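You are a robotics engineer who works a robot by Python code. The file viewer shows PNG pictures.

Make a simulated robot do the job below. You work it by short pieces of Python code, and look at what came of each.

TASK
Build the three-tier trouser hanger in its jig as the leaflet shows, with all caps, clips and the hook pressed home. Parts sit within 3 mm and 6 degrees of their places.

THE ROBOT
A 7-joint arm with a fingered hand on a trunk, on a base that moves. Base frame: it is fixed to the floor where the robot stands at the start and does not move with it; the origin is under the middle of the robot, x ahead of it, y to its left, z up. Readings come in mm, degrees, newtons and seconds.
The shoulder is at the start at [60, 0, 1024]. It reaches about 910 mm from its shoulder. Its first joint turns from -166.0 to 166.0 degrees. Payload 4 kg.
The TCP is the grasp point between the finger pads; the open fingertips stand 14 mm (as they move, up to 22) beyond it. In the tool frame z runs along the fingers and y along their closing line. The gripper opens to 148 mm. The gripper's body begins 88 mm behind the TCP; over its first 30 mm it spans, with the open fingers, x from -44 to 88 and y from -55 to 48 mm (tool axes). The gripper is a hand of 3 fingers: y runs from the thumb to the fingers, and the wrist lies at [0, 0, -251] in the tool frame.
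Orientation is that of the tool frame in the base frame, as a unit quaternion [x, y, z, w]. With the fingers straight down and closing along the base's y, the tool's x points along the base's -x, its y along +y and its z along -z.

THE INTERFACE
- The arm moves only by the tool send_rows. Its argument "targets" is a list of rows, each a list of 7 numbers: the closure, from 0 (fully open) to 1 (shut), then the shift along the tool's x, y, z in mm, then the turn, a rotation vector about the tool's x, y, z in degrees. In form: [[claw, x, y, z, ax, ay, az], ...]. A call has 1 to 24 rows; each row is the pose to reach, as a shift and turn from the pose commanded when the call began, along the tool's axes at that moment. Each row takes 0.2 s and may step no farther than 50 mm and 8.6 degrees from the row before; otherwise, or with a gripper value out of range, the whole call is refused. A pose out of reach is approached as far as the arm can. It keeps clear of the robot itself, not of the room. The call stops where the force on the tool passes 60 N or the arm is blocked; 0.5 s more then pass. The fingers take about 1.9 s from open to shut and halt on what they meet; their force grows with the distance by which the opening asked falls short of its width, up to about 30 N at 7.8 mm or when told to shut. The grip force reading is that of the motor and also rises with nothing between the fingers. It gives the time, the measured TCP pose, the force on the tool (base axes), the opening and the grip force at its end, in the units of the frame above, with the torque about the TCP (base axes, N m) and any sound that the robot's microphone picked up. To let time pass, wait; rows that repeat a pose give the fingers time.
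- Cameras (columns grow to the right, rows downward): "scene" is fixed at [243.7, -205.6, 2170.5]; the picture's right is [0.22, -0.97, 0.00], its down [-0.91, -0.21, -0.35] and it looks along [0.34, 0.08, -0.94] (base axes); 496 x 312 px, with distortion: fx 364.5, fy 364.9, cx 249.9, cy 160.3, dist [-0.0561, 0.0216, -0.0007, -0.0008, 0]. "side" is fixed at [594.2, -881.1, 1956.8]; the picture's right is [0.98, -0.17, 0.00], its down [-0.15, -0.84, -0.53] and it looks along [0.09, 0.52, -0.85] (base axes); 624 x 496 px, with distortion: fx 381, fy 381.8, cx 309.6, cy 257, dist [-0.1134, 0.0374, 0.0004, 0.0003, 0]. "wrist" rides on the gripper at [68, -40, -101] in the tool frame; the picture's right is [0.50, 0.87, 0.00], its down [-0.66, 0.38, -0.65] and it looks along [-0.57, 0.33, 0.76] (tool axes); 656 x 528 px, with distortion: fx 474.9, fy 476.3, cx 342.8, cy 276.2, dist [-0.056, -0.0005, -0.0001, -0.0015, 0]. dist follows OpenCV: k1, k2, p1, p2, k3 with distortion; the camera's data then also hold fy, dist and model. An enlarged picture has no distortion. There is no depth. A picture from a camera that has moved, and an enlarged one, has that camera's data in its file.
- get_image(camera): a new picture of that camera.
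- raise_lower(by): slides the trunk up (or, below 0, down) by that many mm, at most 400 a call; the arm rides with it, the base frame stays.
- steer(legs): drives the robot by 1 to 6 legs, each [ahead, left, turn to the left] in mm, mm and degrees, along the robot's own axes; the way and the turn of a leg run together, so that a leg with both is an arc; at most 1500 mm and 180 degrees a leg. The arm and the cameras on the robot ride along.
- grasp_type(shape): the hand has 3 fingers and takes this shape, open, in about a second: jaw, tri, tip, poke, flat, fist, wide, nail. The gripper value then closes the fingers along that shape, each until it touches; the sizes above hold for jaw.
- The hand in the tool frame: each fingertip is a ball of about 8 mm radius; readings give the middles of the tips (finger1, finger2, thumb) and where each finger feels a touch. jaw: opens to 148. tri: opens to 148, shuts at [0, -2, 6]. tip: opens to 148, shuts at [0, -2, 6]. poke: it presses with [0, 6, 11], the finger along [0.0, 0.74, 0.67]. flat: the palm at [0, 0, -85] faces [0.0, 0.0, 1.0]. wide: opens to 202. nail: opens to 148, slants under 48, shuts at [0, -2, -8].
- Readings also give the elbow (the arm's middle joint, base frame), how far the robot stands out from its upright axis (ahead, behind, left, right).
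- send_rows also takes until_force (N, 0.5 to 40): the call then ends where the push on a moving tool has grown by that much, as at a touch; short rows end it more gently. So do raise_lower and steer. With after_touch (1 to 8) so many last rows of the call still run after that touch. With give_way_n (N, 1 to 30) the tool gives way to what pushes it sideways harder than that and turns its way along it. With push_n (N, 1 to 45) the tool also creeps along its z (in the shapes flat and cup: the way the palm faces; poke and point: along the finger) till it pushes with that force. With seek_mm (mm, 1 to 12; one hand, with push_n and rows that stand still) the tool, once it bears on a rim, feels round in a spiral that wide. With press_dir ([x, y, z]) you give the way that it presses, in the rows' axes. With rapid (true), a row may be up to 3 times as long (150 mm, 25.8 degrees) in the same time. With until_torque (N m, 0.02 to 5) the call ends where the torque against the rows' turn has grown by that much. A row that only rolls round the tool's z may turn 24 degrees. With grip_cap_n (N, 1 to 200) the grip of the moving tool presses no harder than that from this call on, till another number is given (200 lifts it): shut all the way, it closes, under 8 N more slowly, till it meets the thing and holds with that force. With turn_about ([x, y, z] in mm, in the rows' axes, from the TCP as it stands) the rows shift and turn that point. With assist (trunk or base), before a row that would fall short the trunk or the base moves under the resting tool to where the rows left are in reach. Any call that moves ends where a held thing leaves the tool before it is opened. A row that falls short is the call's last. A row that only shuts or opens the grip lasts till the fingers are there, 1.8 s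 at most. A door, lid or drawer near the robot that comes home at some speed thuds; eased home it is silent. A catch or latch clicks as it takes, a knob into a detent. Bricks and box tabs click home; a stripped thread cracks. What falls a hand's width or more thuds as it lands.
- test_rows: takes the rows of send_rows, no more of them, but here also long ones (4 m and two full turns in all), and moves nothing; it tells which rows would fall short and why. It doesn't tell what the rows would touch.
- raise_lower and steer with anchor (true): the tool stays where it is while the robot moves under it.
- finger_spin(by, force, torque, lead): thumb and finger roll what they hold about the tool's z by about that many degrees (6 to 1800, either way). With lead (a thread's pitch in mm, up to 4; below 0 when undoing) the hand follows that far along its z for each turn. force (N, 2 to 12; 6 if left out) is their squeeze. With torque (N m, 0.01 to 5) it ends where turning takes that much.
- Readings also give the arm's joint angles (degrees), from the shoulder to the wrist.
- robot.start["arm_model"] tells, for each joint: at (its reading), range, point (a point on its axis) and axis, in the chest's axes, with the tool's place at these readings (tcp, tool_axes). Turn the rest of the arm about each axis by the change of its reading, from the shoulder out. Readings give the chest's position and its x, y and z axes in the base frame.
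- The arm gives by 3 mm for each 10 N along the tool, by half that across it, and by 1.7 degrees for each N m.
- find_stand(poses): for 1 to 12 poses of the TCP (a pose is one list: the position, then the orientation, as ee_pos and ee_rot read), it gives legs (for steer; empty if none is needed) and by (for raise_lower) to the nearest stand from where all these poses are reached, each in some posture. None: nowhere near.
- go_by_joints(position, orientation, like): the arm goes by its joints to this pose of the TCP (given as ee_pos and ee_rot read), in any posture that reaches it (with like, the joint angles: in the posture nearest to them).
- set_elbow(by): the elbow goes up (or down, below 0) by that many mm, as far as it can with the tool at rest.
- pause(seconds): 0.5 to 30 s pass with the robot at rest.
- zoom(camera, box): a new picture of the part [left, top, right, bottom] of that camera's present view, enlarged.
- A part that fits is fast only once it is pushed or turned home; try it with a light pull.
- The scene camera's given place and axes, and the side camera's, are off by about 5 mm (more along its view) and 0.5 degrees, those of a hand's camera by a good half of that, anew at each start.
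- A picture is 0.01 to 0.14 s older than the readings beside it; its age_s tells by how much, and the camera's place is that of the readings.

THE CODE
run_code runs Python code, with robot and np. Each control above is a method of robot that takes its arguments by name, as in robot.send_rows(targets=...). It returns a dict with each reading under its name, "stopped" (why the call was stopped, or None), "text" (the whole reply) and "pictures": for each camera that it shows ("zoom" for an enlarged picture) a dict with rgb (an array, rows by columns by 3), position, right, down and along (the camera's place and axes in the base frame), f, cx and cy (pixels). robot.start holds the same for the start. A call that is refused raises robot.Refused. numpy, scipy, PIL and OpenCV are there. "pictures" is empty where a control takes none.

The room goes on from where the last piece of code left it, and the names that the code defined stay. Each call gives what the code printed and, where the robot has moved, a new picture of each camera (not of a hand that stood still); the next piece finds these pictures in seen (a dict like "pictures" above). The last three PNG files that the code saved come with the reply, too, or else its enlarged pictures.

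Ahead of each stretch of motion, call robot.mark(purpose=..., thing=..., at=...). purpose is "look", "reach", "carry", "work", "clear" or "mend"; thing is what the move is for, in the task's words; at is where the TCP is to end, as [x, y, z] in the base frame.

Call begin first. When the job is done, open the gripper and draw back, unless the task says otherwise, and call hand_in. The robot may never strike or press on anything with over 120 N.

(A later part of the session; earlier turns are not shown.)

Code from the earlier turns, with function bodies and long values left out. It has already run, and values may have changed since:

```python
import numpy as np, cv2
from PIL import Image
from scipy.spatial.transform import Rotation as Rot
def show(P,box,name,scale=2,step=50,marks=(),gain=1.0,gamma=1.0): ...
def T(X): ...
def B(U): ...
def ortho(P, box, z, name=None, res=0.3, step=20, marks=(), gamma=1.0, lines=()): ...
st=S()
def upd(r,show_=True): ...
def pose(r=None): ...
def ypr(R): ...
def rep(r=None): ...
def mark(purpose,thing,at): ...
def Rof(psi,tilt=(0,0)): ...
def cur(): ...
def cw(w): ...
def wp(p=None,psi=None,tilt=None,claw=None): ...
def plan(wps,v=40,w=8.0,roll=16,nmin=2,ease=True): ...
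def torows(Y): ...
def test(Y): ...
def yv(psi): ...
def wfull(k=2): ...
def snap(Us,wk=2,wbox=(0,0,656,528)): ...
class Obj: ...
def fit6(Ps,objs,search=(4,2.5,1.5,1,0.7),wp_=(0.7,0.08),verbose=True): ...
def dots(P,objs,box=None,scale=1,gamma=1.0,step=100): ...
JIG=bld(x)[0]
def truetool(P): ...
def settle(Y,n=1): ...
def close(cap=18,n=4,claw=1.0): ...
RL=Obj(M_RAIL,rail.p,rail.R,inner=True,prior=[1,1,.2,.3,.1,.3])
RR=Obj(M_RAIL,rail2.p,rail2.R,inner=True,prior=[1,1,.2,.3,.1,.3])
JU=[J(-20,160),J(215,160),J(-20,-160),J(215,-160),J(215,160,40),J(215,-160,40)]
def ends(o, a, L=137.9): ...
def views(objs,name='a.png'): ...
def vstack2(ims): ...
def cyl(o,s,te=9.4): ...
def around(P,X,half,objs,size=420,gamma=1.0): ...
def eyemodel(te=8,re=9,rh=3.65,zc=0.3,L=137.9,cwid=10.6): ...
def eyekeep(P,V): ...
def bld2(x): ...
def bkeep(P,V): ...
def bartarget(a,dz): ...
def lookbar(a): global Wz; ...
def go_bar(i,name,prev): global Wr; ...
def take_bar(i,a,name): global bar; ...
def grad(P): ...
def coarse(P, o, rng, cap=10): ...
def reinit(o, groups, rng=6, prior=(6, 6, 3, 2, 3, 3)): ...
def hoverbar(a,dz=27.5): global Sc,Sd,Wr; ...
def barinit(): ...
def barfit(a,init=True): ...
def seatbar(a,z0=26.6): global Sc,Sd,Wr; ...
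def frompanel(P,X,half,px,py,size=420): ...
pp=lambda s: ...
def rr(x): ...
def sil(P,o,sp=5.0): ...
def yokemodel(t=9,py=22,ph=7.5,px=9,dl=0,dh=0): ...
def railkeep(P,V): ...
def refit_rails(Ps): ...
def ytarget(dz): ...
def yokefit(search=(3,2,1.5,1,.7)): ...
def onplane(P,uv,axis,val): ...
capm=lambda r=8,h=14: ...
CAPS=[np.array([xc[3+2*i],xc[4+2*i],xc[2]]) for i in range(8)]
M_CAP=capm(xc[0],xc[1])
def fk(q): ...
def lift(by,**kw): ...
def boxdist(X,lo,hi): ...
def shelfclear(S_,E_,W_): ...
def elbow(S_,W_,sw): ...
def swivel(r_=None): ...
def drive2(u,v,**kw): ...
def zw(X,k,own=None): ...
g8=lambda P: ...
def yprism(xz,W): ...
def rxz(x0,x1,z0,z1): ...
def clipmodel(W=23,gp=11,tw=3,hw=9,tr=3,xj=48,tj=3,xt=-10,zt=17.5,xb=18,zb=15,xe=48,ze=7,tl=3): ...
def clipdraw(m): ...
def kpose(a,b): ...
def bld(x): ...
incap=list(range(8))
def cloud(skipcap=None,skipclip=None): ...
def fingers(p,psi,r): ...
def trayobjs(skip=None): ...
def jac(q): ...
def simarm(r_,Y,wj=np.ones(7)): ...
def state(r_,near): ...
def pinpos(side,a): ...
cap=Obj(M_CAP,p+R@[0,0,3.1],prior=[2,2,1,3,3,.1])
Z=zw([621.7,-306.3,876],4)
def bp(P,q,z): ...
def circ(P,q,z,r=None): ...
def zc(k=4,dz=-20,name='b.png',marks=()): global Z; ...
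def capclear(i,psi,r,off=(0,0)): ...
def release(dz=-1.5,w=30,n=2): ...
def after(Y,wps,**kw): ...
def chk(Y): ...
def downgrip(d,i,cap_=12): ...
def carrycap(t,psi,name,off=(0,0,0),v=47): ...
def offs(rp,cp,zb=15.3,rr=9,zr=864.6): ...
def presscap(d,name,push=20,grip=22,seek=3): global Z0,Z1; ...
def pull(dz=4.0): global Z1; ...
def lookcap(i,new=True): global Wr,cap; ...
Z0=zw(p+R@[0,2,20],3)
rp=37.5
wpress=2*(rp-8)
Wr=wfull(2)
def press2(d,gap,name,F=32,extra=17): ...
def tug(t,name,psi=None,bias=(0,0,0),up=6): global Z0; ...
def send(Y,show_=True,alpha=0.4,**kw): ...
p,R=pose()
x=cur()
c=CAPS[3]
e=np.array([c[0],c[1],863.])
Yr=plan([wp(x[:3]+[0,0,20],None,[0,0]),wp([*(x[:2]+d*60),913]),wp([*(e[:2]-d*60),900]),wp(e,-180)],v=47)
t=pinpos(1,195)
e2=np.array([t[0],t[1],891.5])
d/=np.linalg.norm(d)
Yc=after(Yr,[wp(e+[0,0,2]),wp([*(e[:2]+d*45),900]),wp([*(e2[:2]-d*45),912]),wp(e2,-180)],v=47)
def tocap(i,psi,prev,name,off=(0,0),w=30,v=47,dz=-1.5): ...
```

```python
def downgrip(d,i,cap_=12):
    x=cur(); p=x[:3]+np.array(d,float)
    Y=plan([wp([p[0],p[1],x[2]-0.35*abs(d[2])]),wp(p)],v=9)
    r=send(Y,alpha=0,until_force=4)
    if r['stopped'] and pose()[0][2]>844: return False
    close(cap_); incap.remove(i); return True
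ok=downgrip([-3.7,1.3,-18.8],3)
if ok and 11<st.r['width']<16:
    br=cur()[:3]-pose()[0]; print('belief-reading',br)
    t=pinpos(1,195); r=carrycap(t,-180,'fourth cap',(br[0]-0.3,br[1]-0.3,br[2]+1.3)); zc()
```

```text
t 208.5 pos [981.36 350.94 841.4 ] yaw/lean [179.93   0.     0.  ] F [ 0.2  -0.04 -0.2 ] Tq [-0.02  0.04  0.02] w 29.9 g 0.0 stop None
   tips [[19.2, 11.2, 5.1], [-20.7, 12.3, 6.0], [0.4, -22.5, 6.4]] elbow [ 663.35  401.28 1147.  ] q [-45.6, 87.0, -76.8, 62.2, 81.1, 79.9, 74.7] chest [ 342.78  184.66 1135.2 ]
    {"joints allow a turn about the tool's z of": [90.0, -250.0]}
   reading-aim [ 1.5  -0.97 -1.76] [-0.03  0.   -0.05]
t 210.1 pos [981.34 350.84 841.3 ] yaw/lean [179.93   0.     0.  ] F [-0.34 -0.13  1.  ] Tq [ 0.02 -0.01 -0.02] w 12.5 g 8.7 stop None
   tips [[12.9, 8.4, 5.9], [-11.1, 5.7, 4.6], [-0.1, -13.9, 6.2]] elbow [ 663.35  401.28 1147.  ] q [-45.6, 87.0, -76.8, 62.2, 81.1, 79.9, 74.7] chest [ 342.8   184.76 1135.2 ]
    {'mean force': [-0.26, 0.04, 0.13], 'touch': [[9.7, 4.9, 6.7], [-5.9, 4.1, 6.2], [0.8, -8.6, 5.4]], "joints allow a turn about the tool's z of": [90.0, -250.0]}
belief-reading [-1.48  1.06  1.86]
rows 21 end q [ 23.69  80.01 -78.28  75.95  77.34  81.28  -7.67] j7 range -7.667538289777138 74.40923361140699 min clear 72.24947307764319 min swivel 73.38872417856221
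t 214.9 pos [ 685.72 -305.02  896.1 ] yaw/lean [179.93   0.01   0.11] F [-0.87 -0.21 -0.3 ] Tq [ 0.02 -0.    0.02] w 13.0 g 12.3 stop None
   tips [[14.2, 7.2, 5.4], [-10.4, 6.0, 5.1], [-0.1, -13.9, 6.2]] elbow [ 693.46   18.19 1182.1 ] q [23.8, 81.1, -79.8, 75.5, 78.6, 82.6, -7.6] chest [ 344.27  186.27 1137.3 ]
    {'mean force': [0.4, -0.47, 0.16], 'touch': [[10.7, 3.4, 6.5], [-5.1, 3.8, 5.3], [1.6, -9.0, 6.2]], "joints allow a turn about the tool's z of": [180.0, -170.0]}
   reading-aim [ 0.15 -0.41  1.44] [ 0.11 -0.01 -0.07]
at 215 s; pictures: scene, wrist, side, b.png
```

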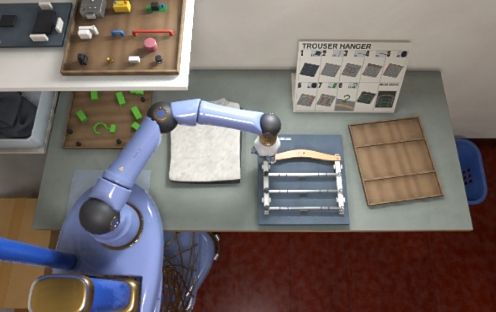

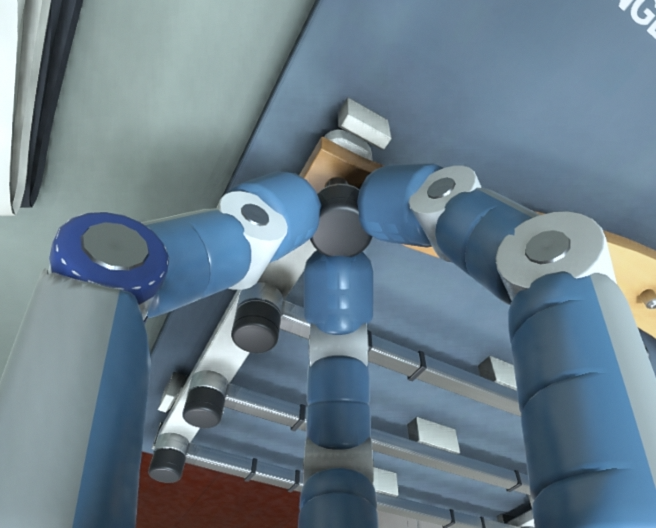

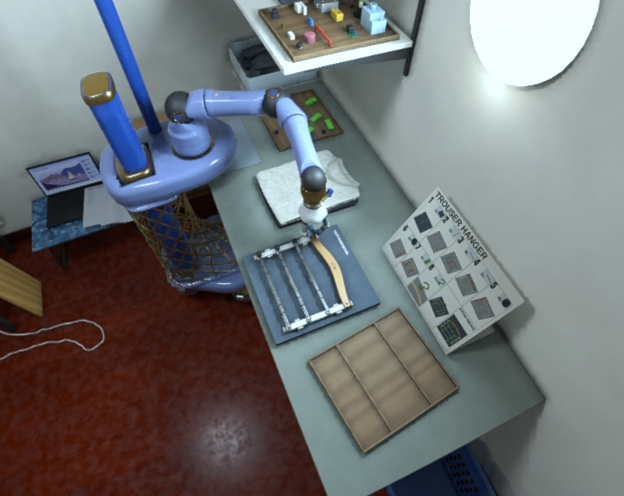

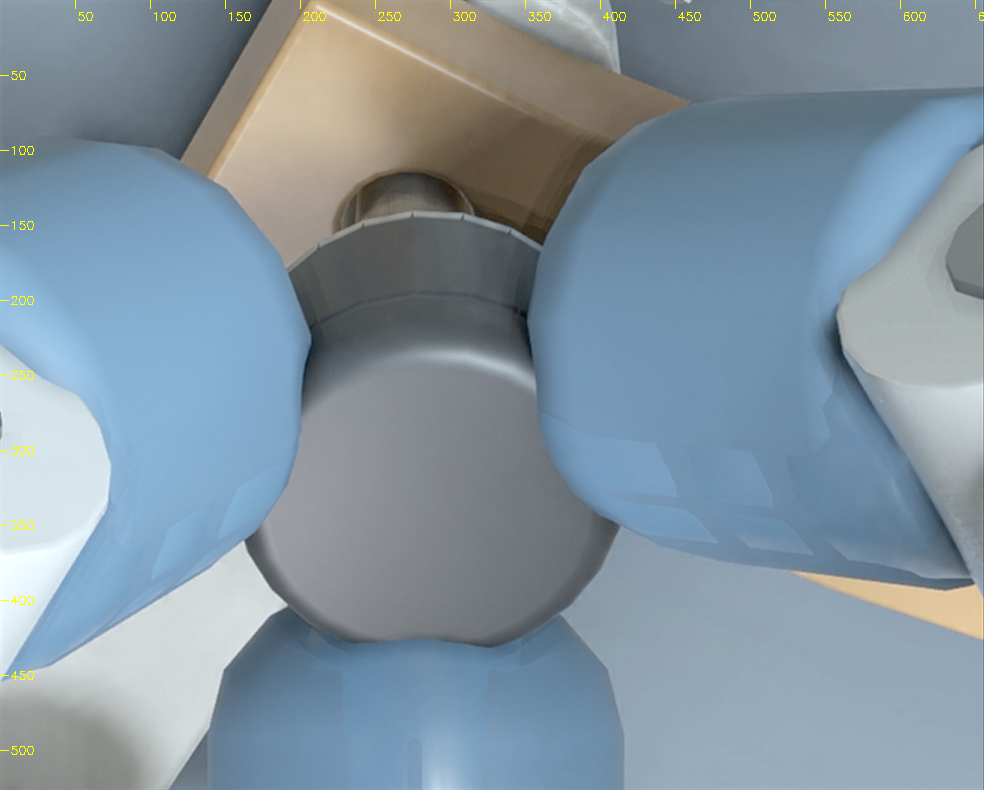

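```python
d=offs([(226,148),(230,133),(240,122),(255,116),(273,114),(291,117),(305,126),(314,140)],[(192,178),(211,162),(242,147),(275,141),(308,143),(340,153),(360,164)],zb=15.6,rr=3.72,zr=864.9)
pt=truetool(Z)[0]; print(circ(Z,[(163,360),(172,381),(187,403),(210,421),(412,350),(403,378),(385,402),(360,420),(330,430)],pt[2]-3.8))
Wr=wfull(2); CL=[Obj(M_CAP,pinpos(1,a)+[0,0,4.6],free=False) for a in(0,65,130)]
fit6([Wr],[RL,JIG]+CL,search=(4,3,2,1.5,1,.7),wp_=(2.5,.1)); print(truetool(Wr)[0],pinpos(1,195))
Image.fromarray(dots(Wr,[RL,JIG]+CL,None,.7,.7)).save('a.png')
```

```text
tool [ 685.56 -305.55  896.93] ring (array([ 684.59, -305.14]), np.float64(0.09)) cap (array([ 686.83, -305.06]), np.float64(0.04)) shift [-2.25 -0.08]
(array([ 687.08, -305.03,    8.68]), np.float64(0.23))
wrist own [ 2.62 -0.1   0.04] [ 0.08  0.05 -0.02]
inliers [('wrist', 57, 48), ('wrist', 36, 34), ('wrist', 25, 16), ('wrist', 28, 26), ('wrist', 24, 18)]
[ 688.08 -305.49  896.98] [ 687.35 -305.37  872.75]
at 215 s; pictures: a.png
```

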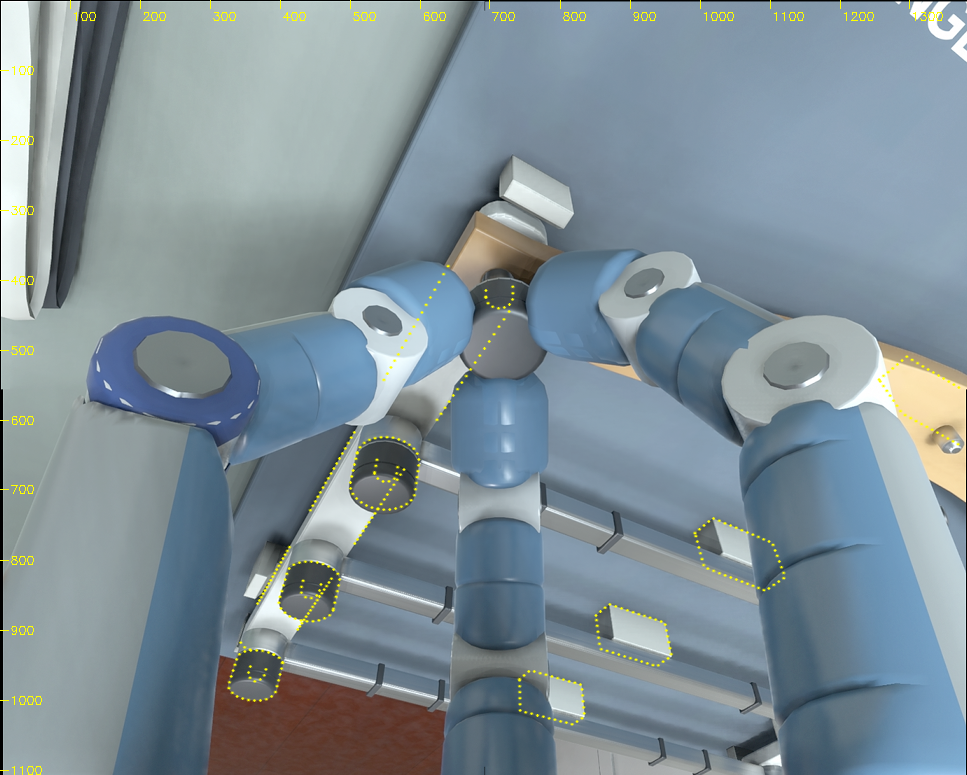

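```python
def slip(d,dz,name):
    x=cur(); e=x[:3]+[d[0],d[1],-dz]; mark('carry',name,e)
    Y=[np.r_[e[:2],x[2]-dz+11.5,x[3:]]] if dz>12 else [np.r_[e[:2],x[2]-1,x[3:]]]
    z=Y[0][2]
    while z>e[2]+0.1: z=max(e[2],z-2.5); Y.append(np.r_[e[:2],z,x[3:]])
    return send(np.array(Y),alpha=0,until_force=3)
r=slip([-2.1,0],14.8,'fourth cap'); zc()
```

```text
t 216.6 pos [ 683.94 -304.72  881.6 ] yaw/lean [179.93   0.     0.  ] F [-0.04  0.73  0.8 ] Tq [0.04 0.03 0.01] w 12.5 g 12.0 stop None
   tips [[14.2, 7.2, 5.4], [-10.4, 6.0, 5.1], [-0.1, -13.9, 6.2]] elbow [ 695.38   17.14 1175.4 ] q [23.9, 82.0, -78.6, 76.1, 79.2, 81.0, -8.1] chest [ 344.13  186.1  1137.3 ]
    {'touch': [[9.9, 3.8, 5.1], [-4.7, 4.3, 4.8], [1.8, -9.1, 5.8]], "joints allow a turn about the tool's z of": [180.0, -170.0]}
   reading-aim [0.41 0.05 1.16] [-0.03  0.   -0.05]
at 217 s; pictures: scene, wrist, side, b.png
```

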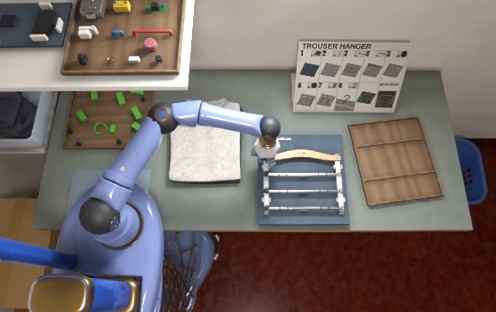

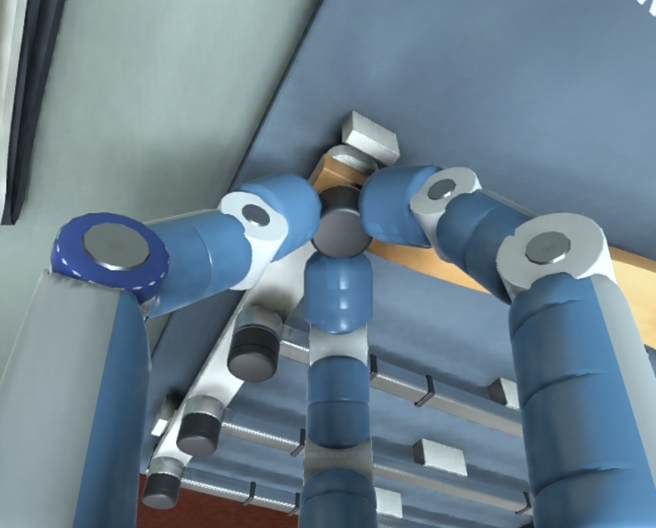

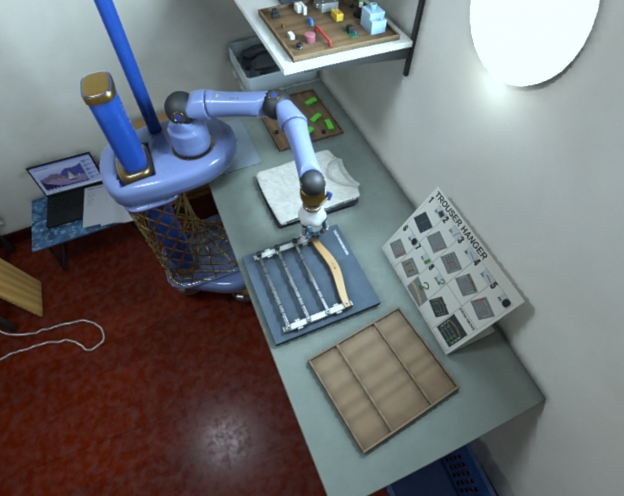

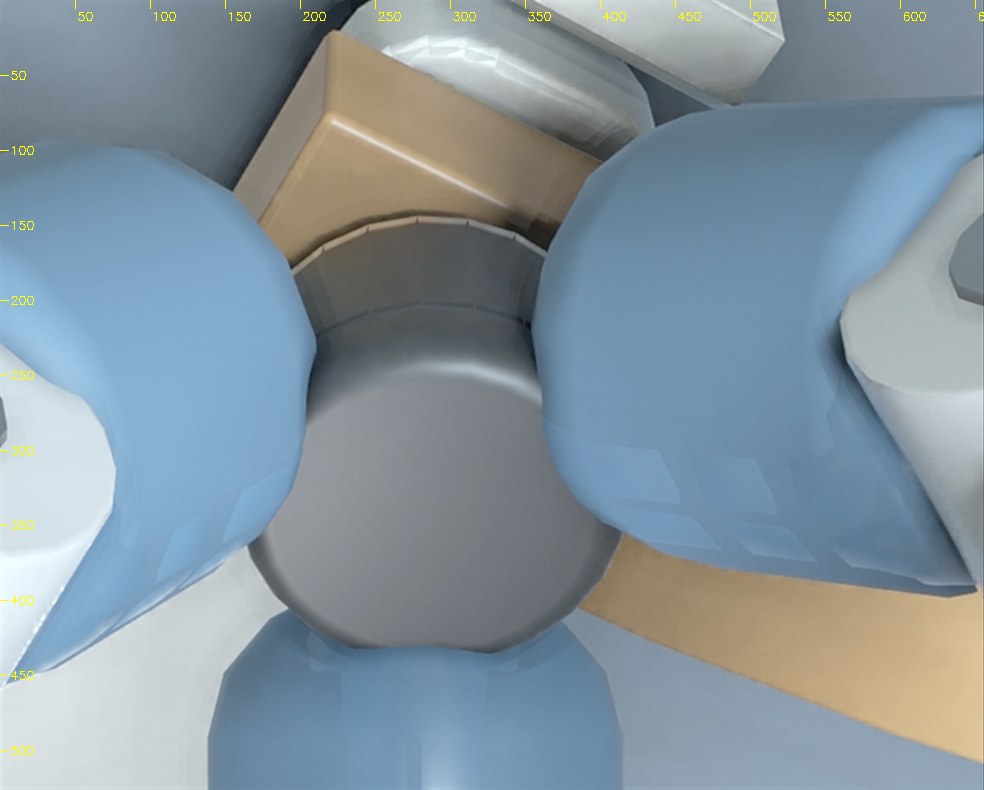

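```python
def spread(side,a0,a1,bias,name,psi=-179.5,sgn=1):
    global Wr,CL
    x=cur(); mid=(pinpos(side,a0)+pinpos(side,a1))/2
    e=np.r_[mid[:2]-yv(psi)[:2]*(rp/2),899.]+bias
    Y1=release(0,30)
    Y2=after(Y1,[wp(x[:3]+[0,0,15],None,None,cw(34)),wp(e,psi,[0,0],cw(wpress))],v=14)
    mark('reach',name,e-[0,0,5]); r=send(settle(np.vstack([Y1,Y2])))
    Wr=wfull(2); CL=[Obj(M_CAP,pinpos(side,a)+[0,0,4.8],free=False) for a in(a0,a1)]
    fit6([Wr],[RL if side>0 else RR,JIG]+CL,search=(4,3,2,1.5,1,.7),wp_=(2.5,.1),verbose=False)
    p,R=truetool(Wr); m=p+R@[0,rp/2,16.3]; print('tool',p,ypr(R),'shift',mid[:2]-m[:2],'gap',m[2]-877.7)
    Image.fromarray(dots(Wr,[RL,RR,JIG]+CL,None,.7,.7)).save('a.png'); return mid[:2]-m[:2],m[2]-877.7
print(yv(-180))
d,gap=spread(1,130,195,[-2.5,1.4,-1.5],'fourth cap')
```

```text
[ 0. -1.  0.]
t 219.3 pos [ 652.8 -285.5  897.7] yaw/lean [-179.6     0.11   -0.01] F [ 0.57  0.69 -0.8 ] Tq [0.03 0.   0.  ] w 58.4 g 0.1 stop None
   tips [[32.7, 19.1, 6.6], [-32.3, 18.4, 6.9], [0.1, -36.7, 6.8]] elbow [ 701.15   35.93 1192.4 ] q [20.7, 79.7, -80.3, 86.1, 79.0, 81.0, -15.5] chest [ 342.89  185.15 1137.7 ]
    {"joints allow a turn about the tool's z of": [180.0, -160.0]}
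   reading-aim [ 0.62 -0.01  0.2 ] [-0.01 -0.11 -0.1 ]
tool [ 655.67 -285.73  898.42] [-179.65    0.02   -0.08] shift [-0.94 -1.14] gap 4.441986342768132
at 219 s; pictures: scene, wrist, side, a.png
```

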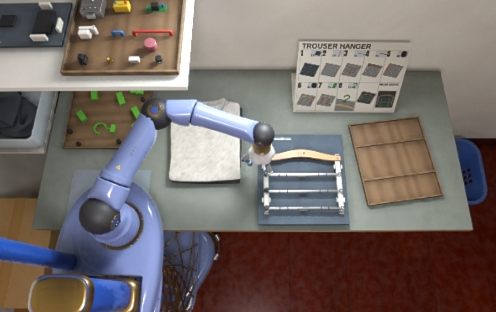

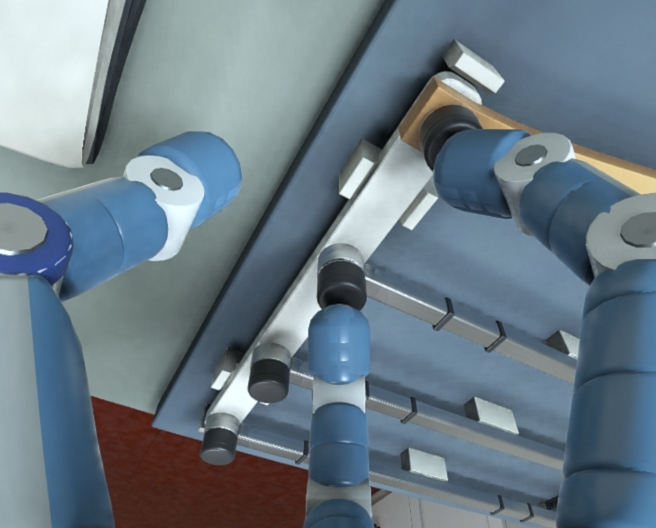

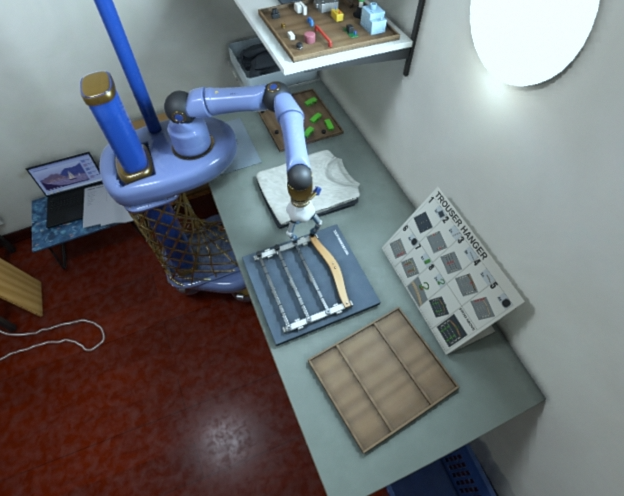

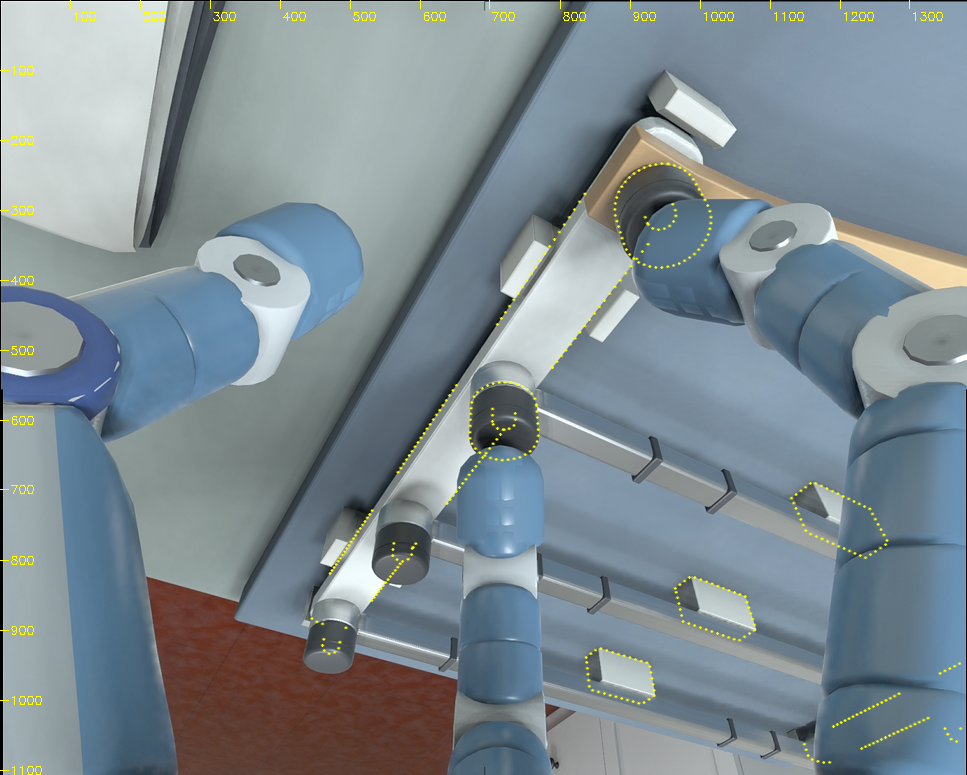

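```python
r=press2([-0.3,0],gap,'fourth cap',F=33); print(cur())
Sc,Sd,_=snap(JU,0)
Image.fromarray(show(Sd,[40,40,480,290],None,scale=2.5,step=0,gamma=.7)).save('b.png')
```

```text
t 222.4 pos [ 651.59 -285.43  890.1 ] yaw/lean [-179.49    0.08   -1.39] F [-0.28  0.58 31.6 ] Tq [-0.46  0.13  0.05] w 58.4 g 0.0 stop None
   tips [[31.9, 18.1, 6.3], [-31.1, 17.9, 4.5], [0.1, -36.7, 6.8]] elbow [ 704.27   39.74 1191.2 ] q [20.2, 80.0, -79.5, 87.3, 79.8, 78.9, -16.1] chest [ 341.67  186.55 1137.3 ]
    {'touch': [[32.9, 15.0, 15.2], [-31.6, 15.6, 13.8], None], "joints allow a turn about the tool's z of": [180.0, -160.0], 'heard': 'snap, snap'}
[ 652.13 -285.5   876.64 -179.53   -0.     -0.03    0.6 ]
at 222 s; pictures: scene, wrist, side, b.png
```

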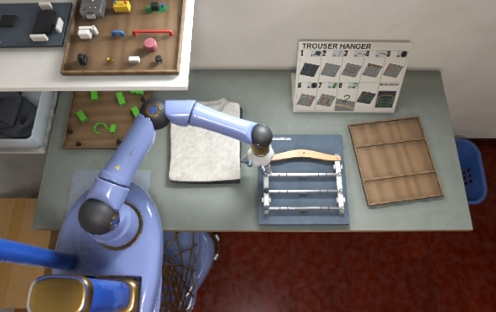

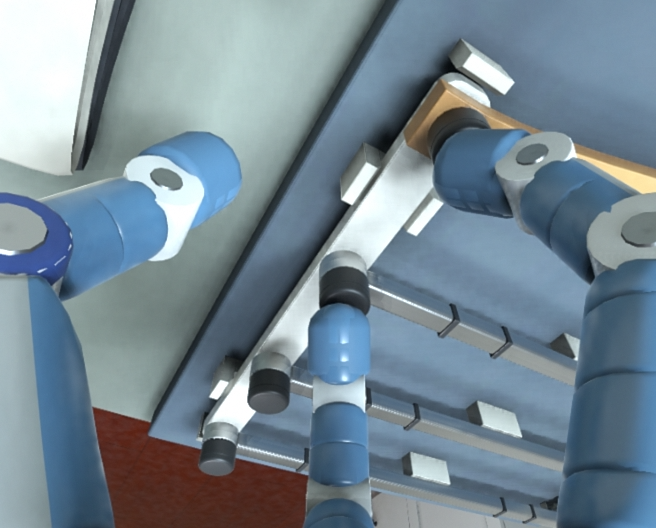

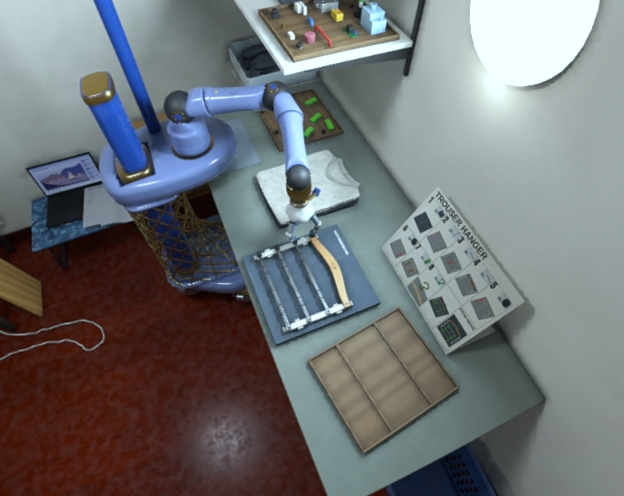

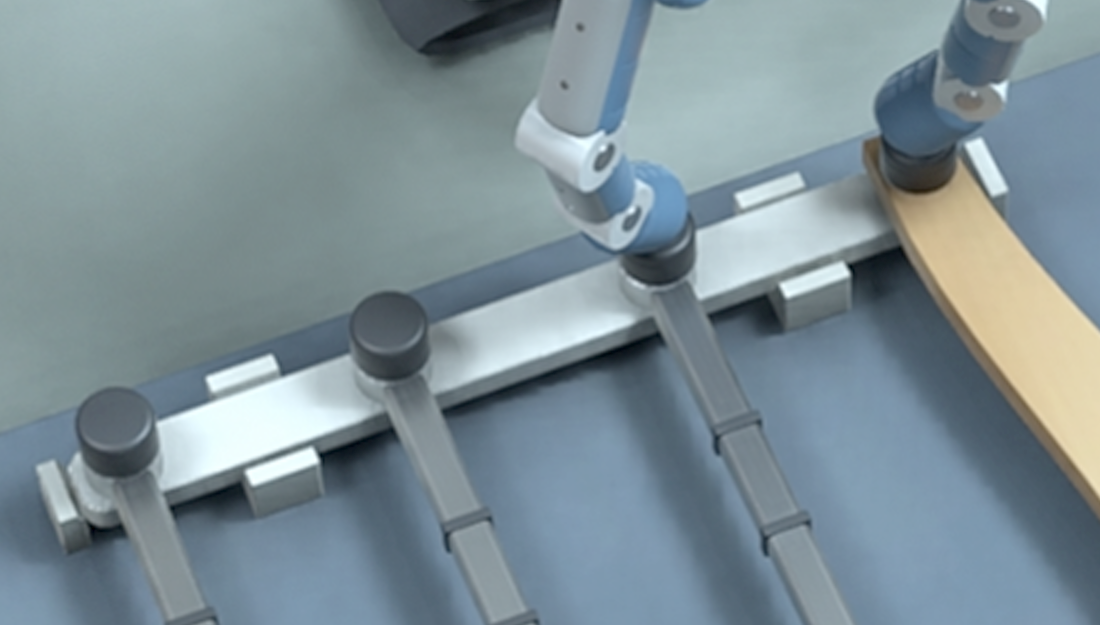

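```python
print(capclear(5,-240,30,(0,-14)),capclear(5,-240,19,(0,-4.5)))
x=cur(); c=CAPS[5]; e=np.array([c[0]-3,c[1]-14,864.]); d=e[:2]-x[:2]; d/=np.linalg.norm(d)
Yr=plan([wp([x[0],x[1],904]),wp([*(x[:2]+d*60),918]),wp([*(e[:2]-d*60),900]),wp(e,-240,[0,0],cw(44))],v=44); chk(Yr); print(Yr[:3]); test(Yr)
Image.fromarray(np.zeros((4,4,3),np.uint8)).save('b.png')
```

```text
1.7672460164132708 -1.731301038963072
rows 31 end q [-81.32  85.16 -81.75  95.31  85.98  81.45 136.63] j7 range -16.508395393551073 136.62743339564403 min clear 59.598494876774794 min swivel 73.81562601365422
[[ 652.13 -285.5   903.8  -179.53   -0.     -0.03    0.6 ]
 [ 656.97 -261.94  914.51 -179.53   -0.     -0.03    0.6 ]
 [ 662.58 -234.61  917.79 -179.53   -0.     -0.03    0.6 ]]
every row is in reach
fingertips at the last pose, as now bent (base frame): [[714.0, 602.0, 878.0], [652.0, 613.0, 879.0], [692.0, 662.0, 877.0]]
at 222 s; pictures: scene, wrist, side
```

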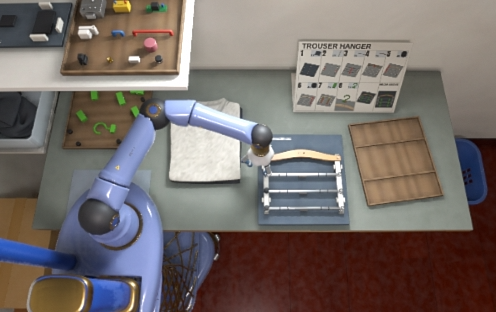

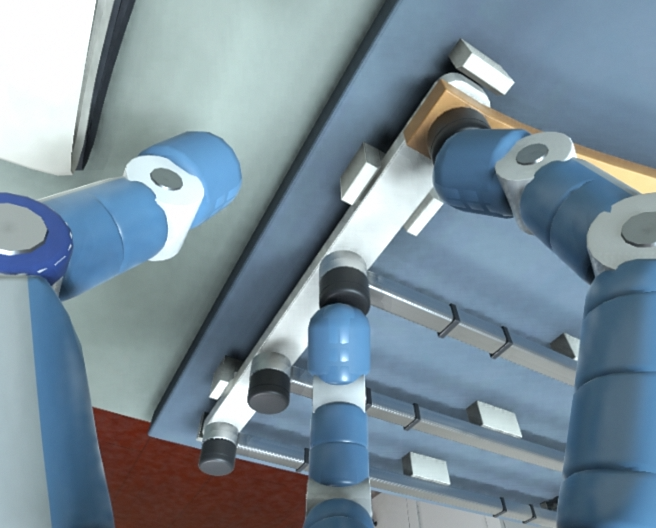

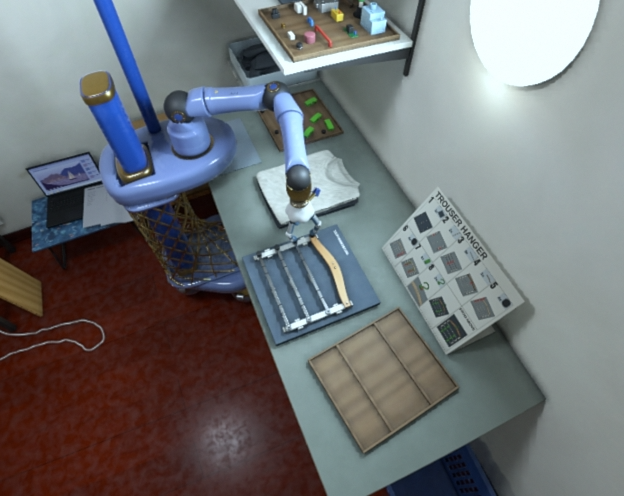

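```python
Y0=np.array([np.r_[x[:2],894,x[3:]]])
Yr=after(Y0,[wp([x[0],x[1],908]),wp([*(x[:2]+d*60),918],-183),wp([*(e[:2]-d*60),900],-236,None,cw(46)),wp(e,-240,[0,0],cw(44))],v=48); chk(Yr)
mark('clear','fourth cap',[x[0],x[1],908]); send(Y0,alpha=0,show_=False)
mark('reach','fifth cap',[c[0],c[1]-6,842]); r=send(settle(Yr) if len(Yr)!=24 else Yr)
lookcap(5); p=truetool(Wr)[0]; print('tool',p,'cap',cap.p,'cap-tool',cap.p-p,'tool-aim',p-e)
ortho(Wr,[780,845,465,520],835.7,'b.png',res=0.08,step=5,marks=[(811,501.5),(cap.p[0],cap.p[1],8.75)],gamma=.6);
```

```text
rows 21 end q [-81.46  86.19 -82.75  95.31  86.94  82.52 136.56] j7 range -14.672476153524933 136.56001931569588 min clear 67.11140422224571 min swivel 74.81379671159725
t 227.9 pos [810.6  473.37 863.2 ] yaw/lean [120.02  -0.39  -0.14] F [ 0.2  -0.46  0.1 ] Tq [ 0.   -0.03  0.02] w 44.3 g 0.1 stop None
   tips [[24.9, 15.1, 6.2], [-25.0, 13.7, 5.1], [0.0, -30.7, 5.8]] elbow [ 489.05  510.27 1150.4 ] q [-81.2, 86.9, -83.5, 94.7, 87.3, 83.6, 136.8] chest [ 343.    185.63 1136.4 ]
    {"joints allow a turn about the tool's z of": [30.0, -310.0]}
   reading-aim [ 2.42 -1.1  -0.8 ] [-0.14  0.39  0.01]
tool [812.82 471.46 862.19] cap [811.29 488.34 837.77] cap-tool [ -1.53  16.87 -24.42] tool-aim [ 4.64 -3.01 -1.81]
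at 228 s; pictures: scene, wrist, side, a.png, b.png
```

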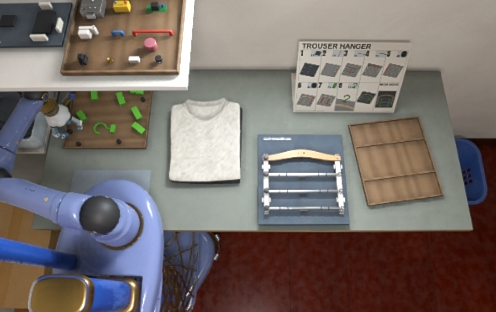

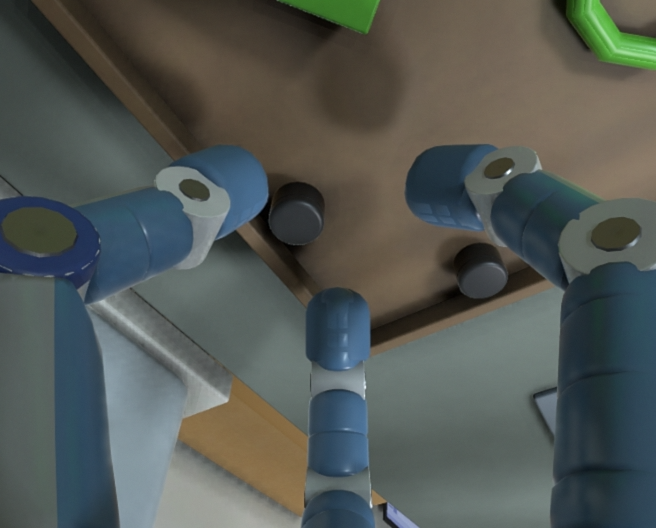

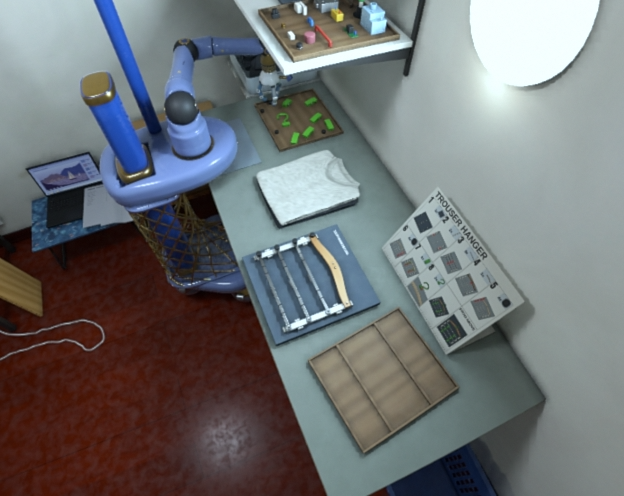

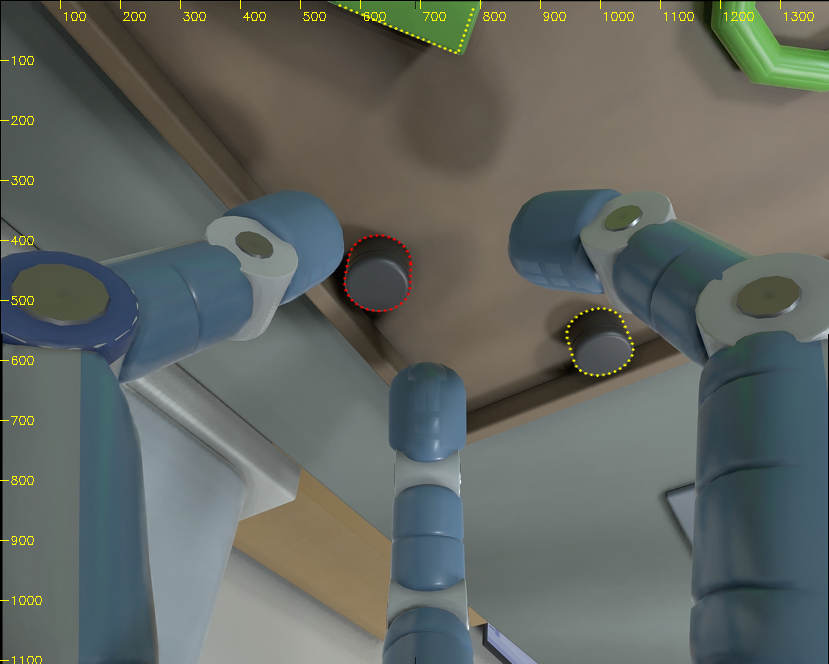

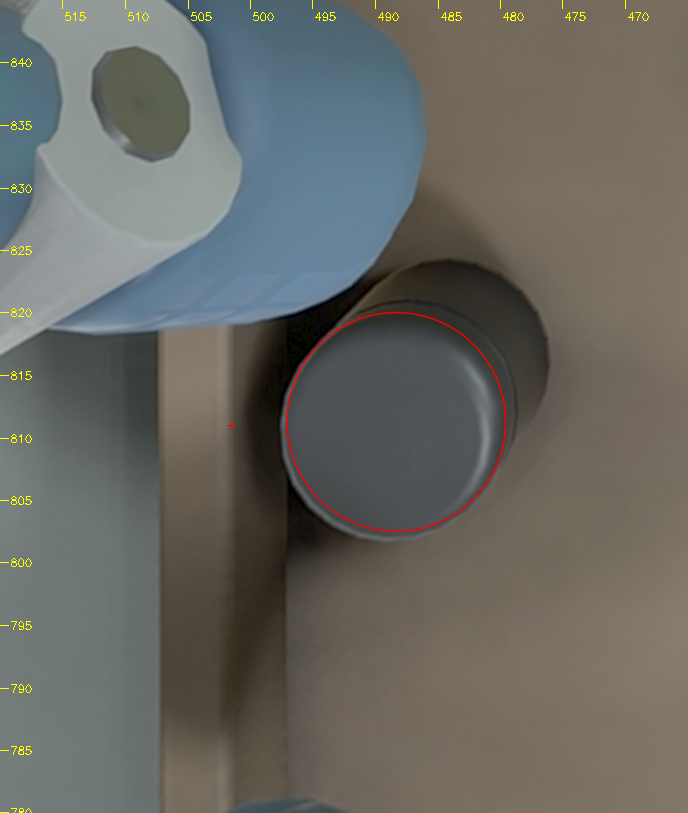

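```python
def wallgrip(d,i,n):
    # n: unit vector toward the wall
    x=cur(); p=x[:3]+np.array(d,float); n=np.r_[n,0]
    Y=plan([wp([p[0],p[1],x[2]-0.35*abs(d[2])]),wp(p)],v=9)
    r=send(Y,alpha=0,until_force=4,grip_cap_n=12,show_=False)
    if r['stopped'] and pose()[0][2]>844: rep(); return False
    x=cur(); rows=[np.r_[x[:3]+n*s,x[3:6],cw(2*(rr-8))] for s,rr in((3.5,25),(6.8,21.3),(8.5,18.5))]
    r=send(np.array(rows),alpha=0)
    close(12,3); incap.remove(i); return True
ok=wallgrip([-1.3,2.0,-20.5],5,[0,1.]); zc()
```

```text
t 230.1 pos [807.68 484.08 843.3 ] yaw/lean [120.17  -0.25   0.04] F [-0.37  0.19  0.2 ] Tq [-0.01 -0.01  0.01] w 23.5 g 7.6 stop None
   tips [[17.3, 10.2, 6.0], [-16.9, 10.4, 6.2], [0.1, -19.4, 5.5]] elbow [ 488.61  513.34 1141.4 ] q [-81.7, 87.9, -81.2, 93.5, 88.4, 81.4, 138.4] chest [ 343.12  185.71 1136.3 ]
    {"joints allow a turn about the tool's z of": [30.0, -310.0]}
   reading-aim [-0.17 -0.46  0.12] [0.08 0.14 0.16]
t 231.9 pos [807.66 483.98 843.3 ] yaw/lean [120.17  -0.25   0.04] F [ 0.29 -0.07  0.1 ] Tq [-0.    0.04  0.  ] w 20.7 g 8.8 stop None
   tips [[11.3, 6.9, 3.3], [-12.9, 7.3, 3.7], [-0.2, -14.8, 5.4]] elbow [ 488.61  513.34 1141.4 ] q [-81.6, 87.9, -81.2, 93.5, 88.4, 81.4, 138.3] chest [ 343.12  185.71 1136.3 ]
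    {'mean force': [-0.15, -0.19, -0.24], 'touch': [[6.1, 3.3, 4.1], [-9.2, 5.2, 4.3], [-1.0, -9.2, 5.0]]}
at 232 s; pictures: scene, wrist, side, b.png
```

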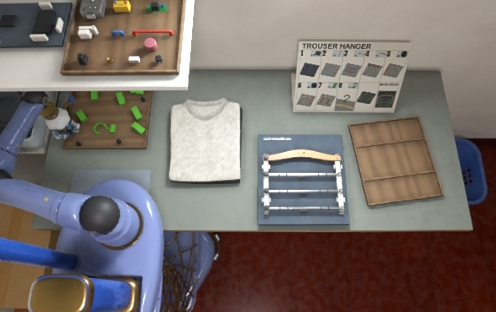

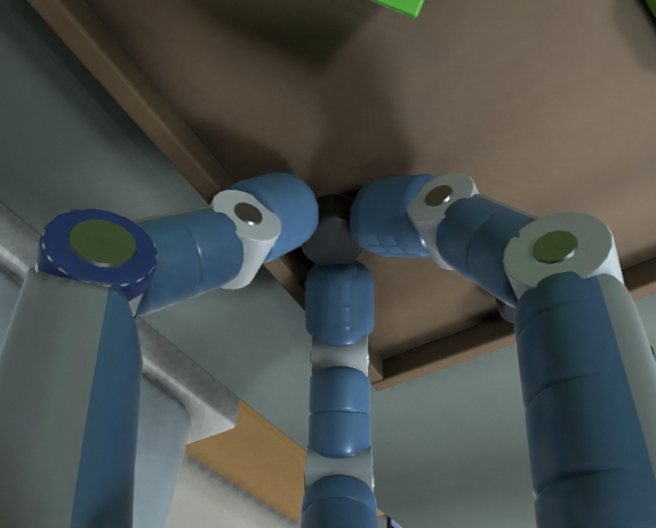

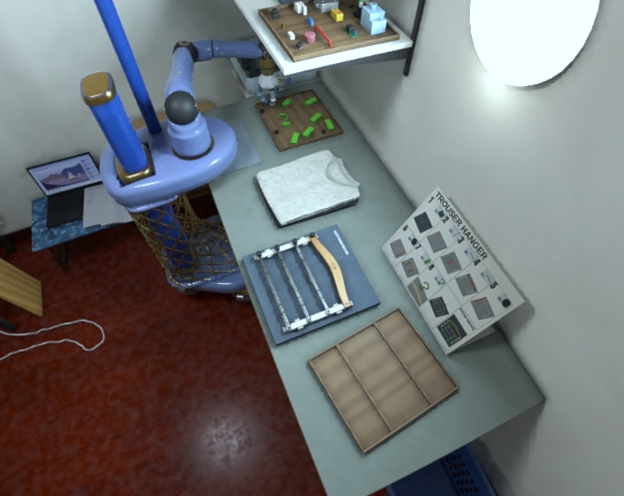

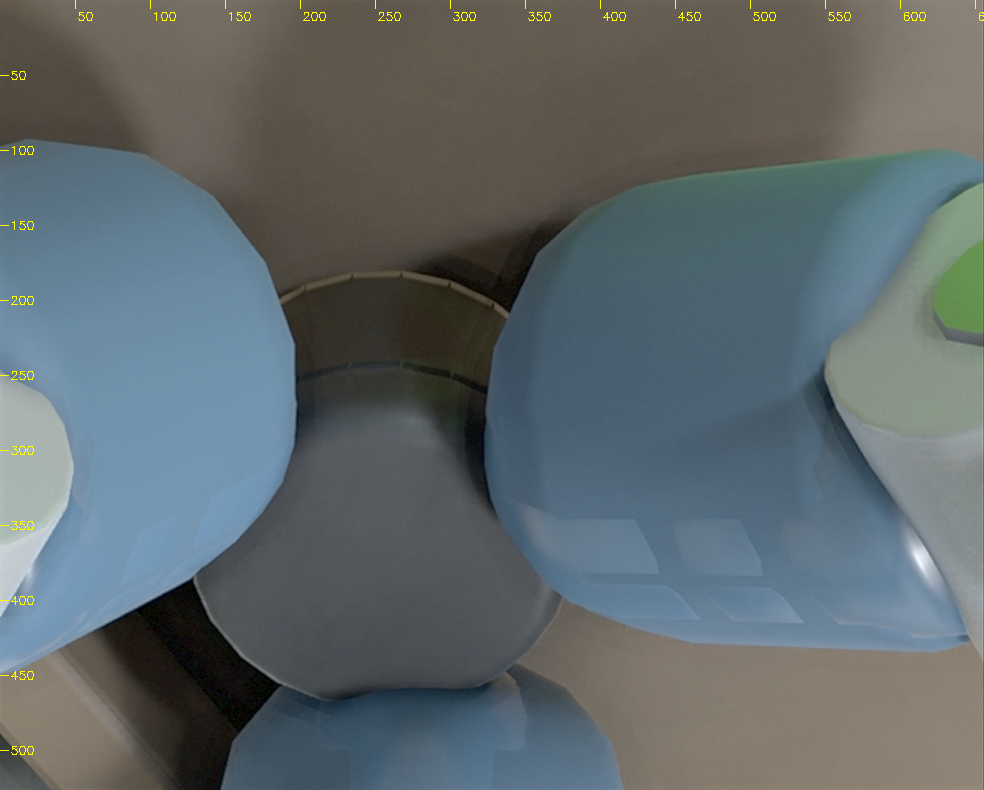

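```python
def arcwps(a,b,S_,z,psi0,psi1,n=3,rmin=0):
    a=np.array(a[:2])-S_; b=np.array(b[:2])-S_; t0,t1=np.arctan2(a[1],a[0]),np.arctan2(b[1],b[0]); r0,r1=np.linalg.norm(a),np.linalg.norm(b); out=[]
    for s in np.linspace(0.08,0.92,n):
        th=t0+(t1-t0)*s; r_=r0+(r1-r0)*s-rmin*np.sin(np.pi*s); out.append(wp([*(S_+r_*np.array([np.cos(th),np.sin(th)])),z],psi0+(psi1-psi0)*s))
    return out
x=cur(); Yl=plan([wp(x[:3]+[0,-2,24]),wp(x[:3]+[0,-25,62])],v=30)
S1=simarm(st.r,Yl); rr_=dict(st.r); rr_['joint angles']=S1[-1][0]; dv=np.array([340,-35,0])-T([*st.r['robot x, y, heading'][:2],0]); print(dv)
rr_['chest position']=B(T(st.r['chest position'])+dv)
Yd=Yl.copy(); Yd[:,:3]+=dv
t=pinpos(-1,0); S_=T(rr_['chest position'])[:2]+[60,0]
for rm in (0,60,120):
    Yc=after(Yd,arcwps(Yd[-1],t,S_,914,-240,-200,4,rm)+[wp([t[0],t[1],893],-195)],v=47)
    S2=simarm(rr_,Yc); print(rm,len(Yc),[(round(s[1]),round(s[2])) for s in S2[::3]],S2[-1][0])
Image.fromarray(np.zeros((4,4,3),np.uint8)).save('b.png')
```

```text
[  -5.85 -216.92    0.  ]
0 24 [(82, 127), (81, 120), (81, 80), (80, 93), (80, 85), (79, 78), (79, 117), (78, 169)] [ 42.67  81.92 -80.76  77.83  80.    82.7  -14.23]
60 24 [(82, 128), (81, 120), (80, 101), (79, 91), (79, 80), (78, 67), (78, 103), (77, 164)] [ 42.74  81.49 -80.19  77.83  79.45  82.26 -14.15]
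120 24 [(82, 128), (81, 121), (80, 108), (79, 88), (77, 79), (77, 57), (76, 93), (76, 160)] [ 42.81  81.08 -79.65  77.83  78.92  81.83 -14.07]
at 232 s; pictures: none, as the robot has not moved
```

```python
t=pinpos(-1,0)
mark('carry','fifth cap',[t[0],t[1],882])
r=send(Yl,show_=False); r=drive2(344,-35)
Sc,Sd,_=snap(JU,0); refit_rails([Sc,Sd]); t=pinpos(-1,0)
Image.fromarray(np.zeros((4,4,3),np.uint8)).save('b.png'); rep()
```

```text
leg [  -2.61 -216.91    0.  ]
t 234.7 pos [804.45 246.37 904.3 ] yaw/lean [119.91  -0.23  -0.12] F [-0.22 -0.05 -0.3 ] Tq [ 0.01 -0.03  0.02] w 20.7 g 8.2 stop None
   tips [[12.1, 5.8, 3.7], [-13.1, 7.1, 4.7], [-0.2, -14.8, 5.4]] elbow [ 484.6   296.31 1174.6 ] q [-81.9, 82.7, -86.8, 97.6, 83.1, 86.1, 134.6] chest [ 339.26  -26.12 1134.  ]
    {'touch': [[7.1, 2.8, 3.9], [-7.5, 4.7, 4.3], [-0.1, -10.5, 5.5]]}
base at [340.04 -26.3    0.  ] -0.5 swivel/clear (np.float64(82.4980935918879), np.float64(134.15711879848962))
obj [ 589.41 -306.49  856.15] rpy [0.02 0.04 0.41] +- [0.14 0.04 0.09 0.27 0.07 0.04]
obj [ 589.58 -581.94  855.97] rpy [-0.08  0.01  0.41] +- [0.08 0.03 0.08 0.23 0.07 0.03]
inliers [('scene', 107, 107), ('scene', 101, 84), ('side', 109, 107), ('side', 159, 146)]
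t 234.7 pos [804.45 246.37 904.3 ] yaw/lean [119.91  -0.23  -0.12] F [-0.22 -0.05 -0.3 ] Tq [ 0.01 -0.03  0.02] w 20.7 g 8.2 stop None
   tips [[12.1, 5.8, 3.7], [-13.1, 7.1, 4.7], [-0.2, -14.8, 5.4]] elbow [ 484.6   296.31 1174.6 ] q [-81.9, 82.7, -86.8, 97.6, 83.1, 86.1, 134.6] chest [ 339.26  -26.12 1134.  ]
    {'touch': [[7.1, 2.8, 3.9], [-7.5, 4.7, 4.3], [-0.1, -10.5, 5.5]]}
at 235 s; pictures: scene, wrist, side
```

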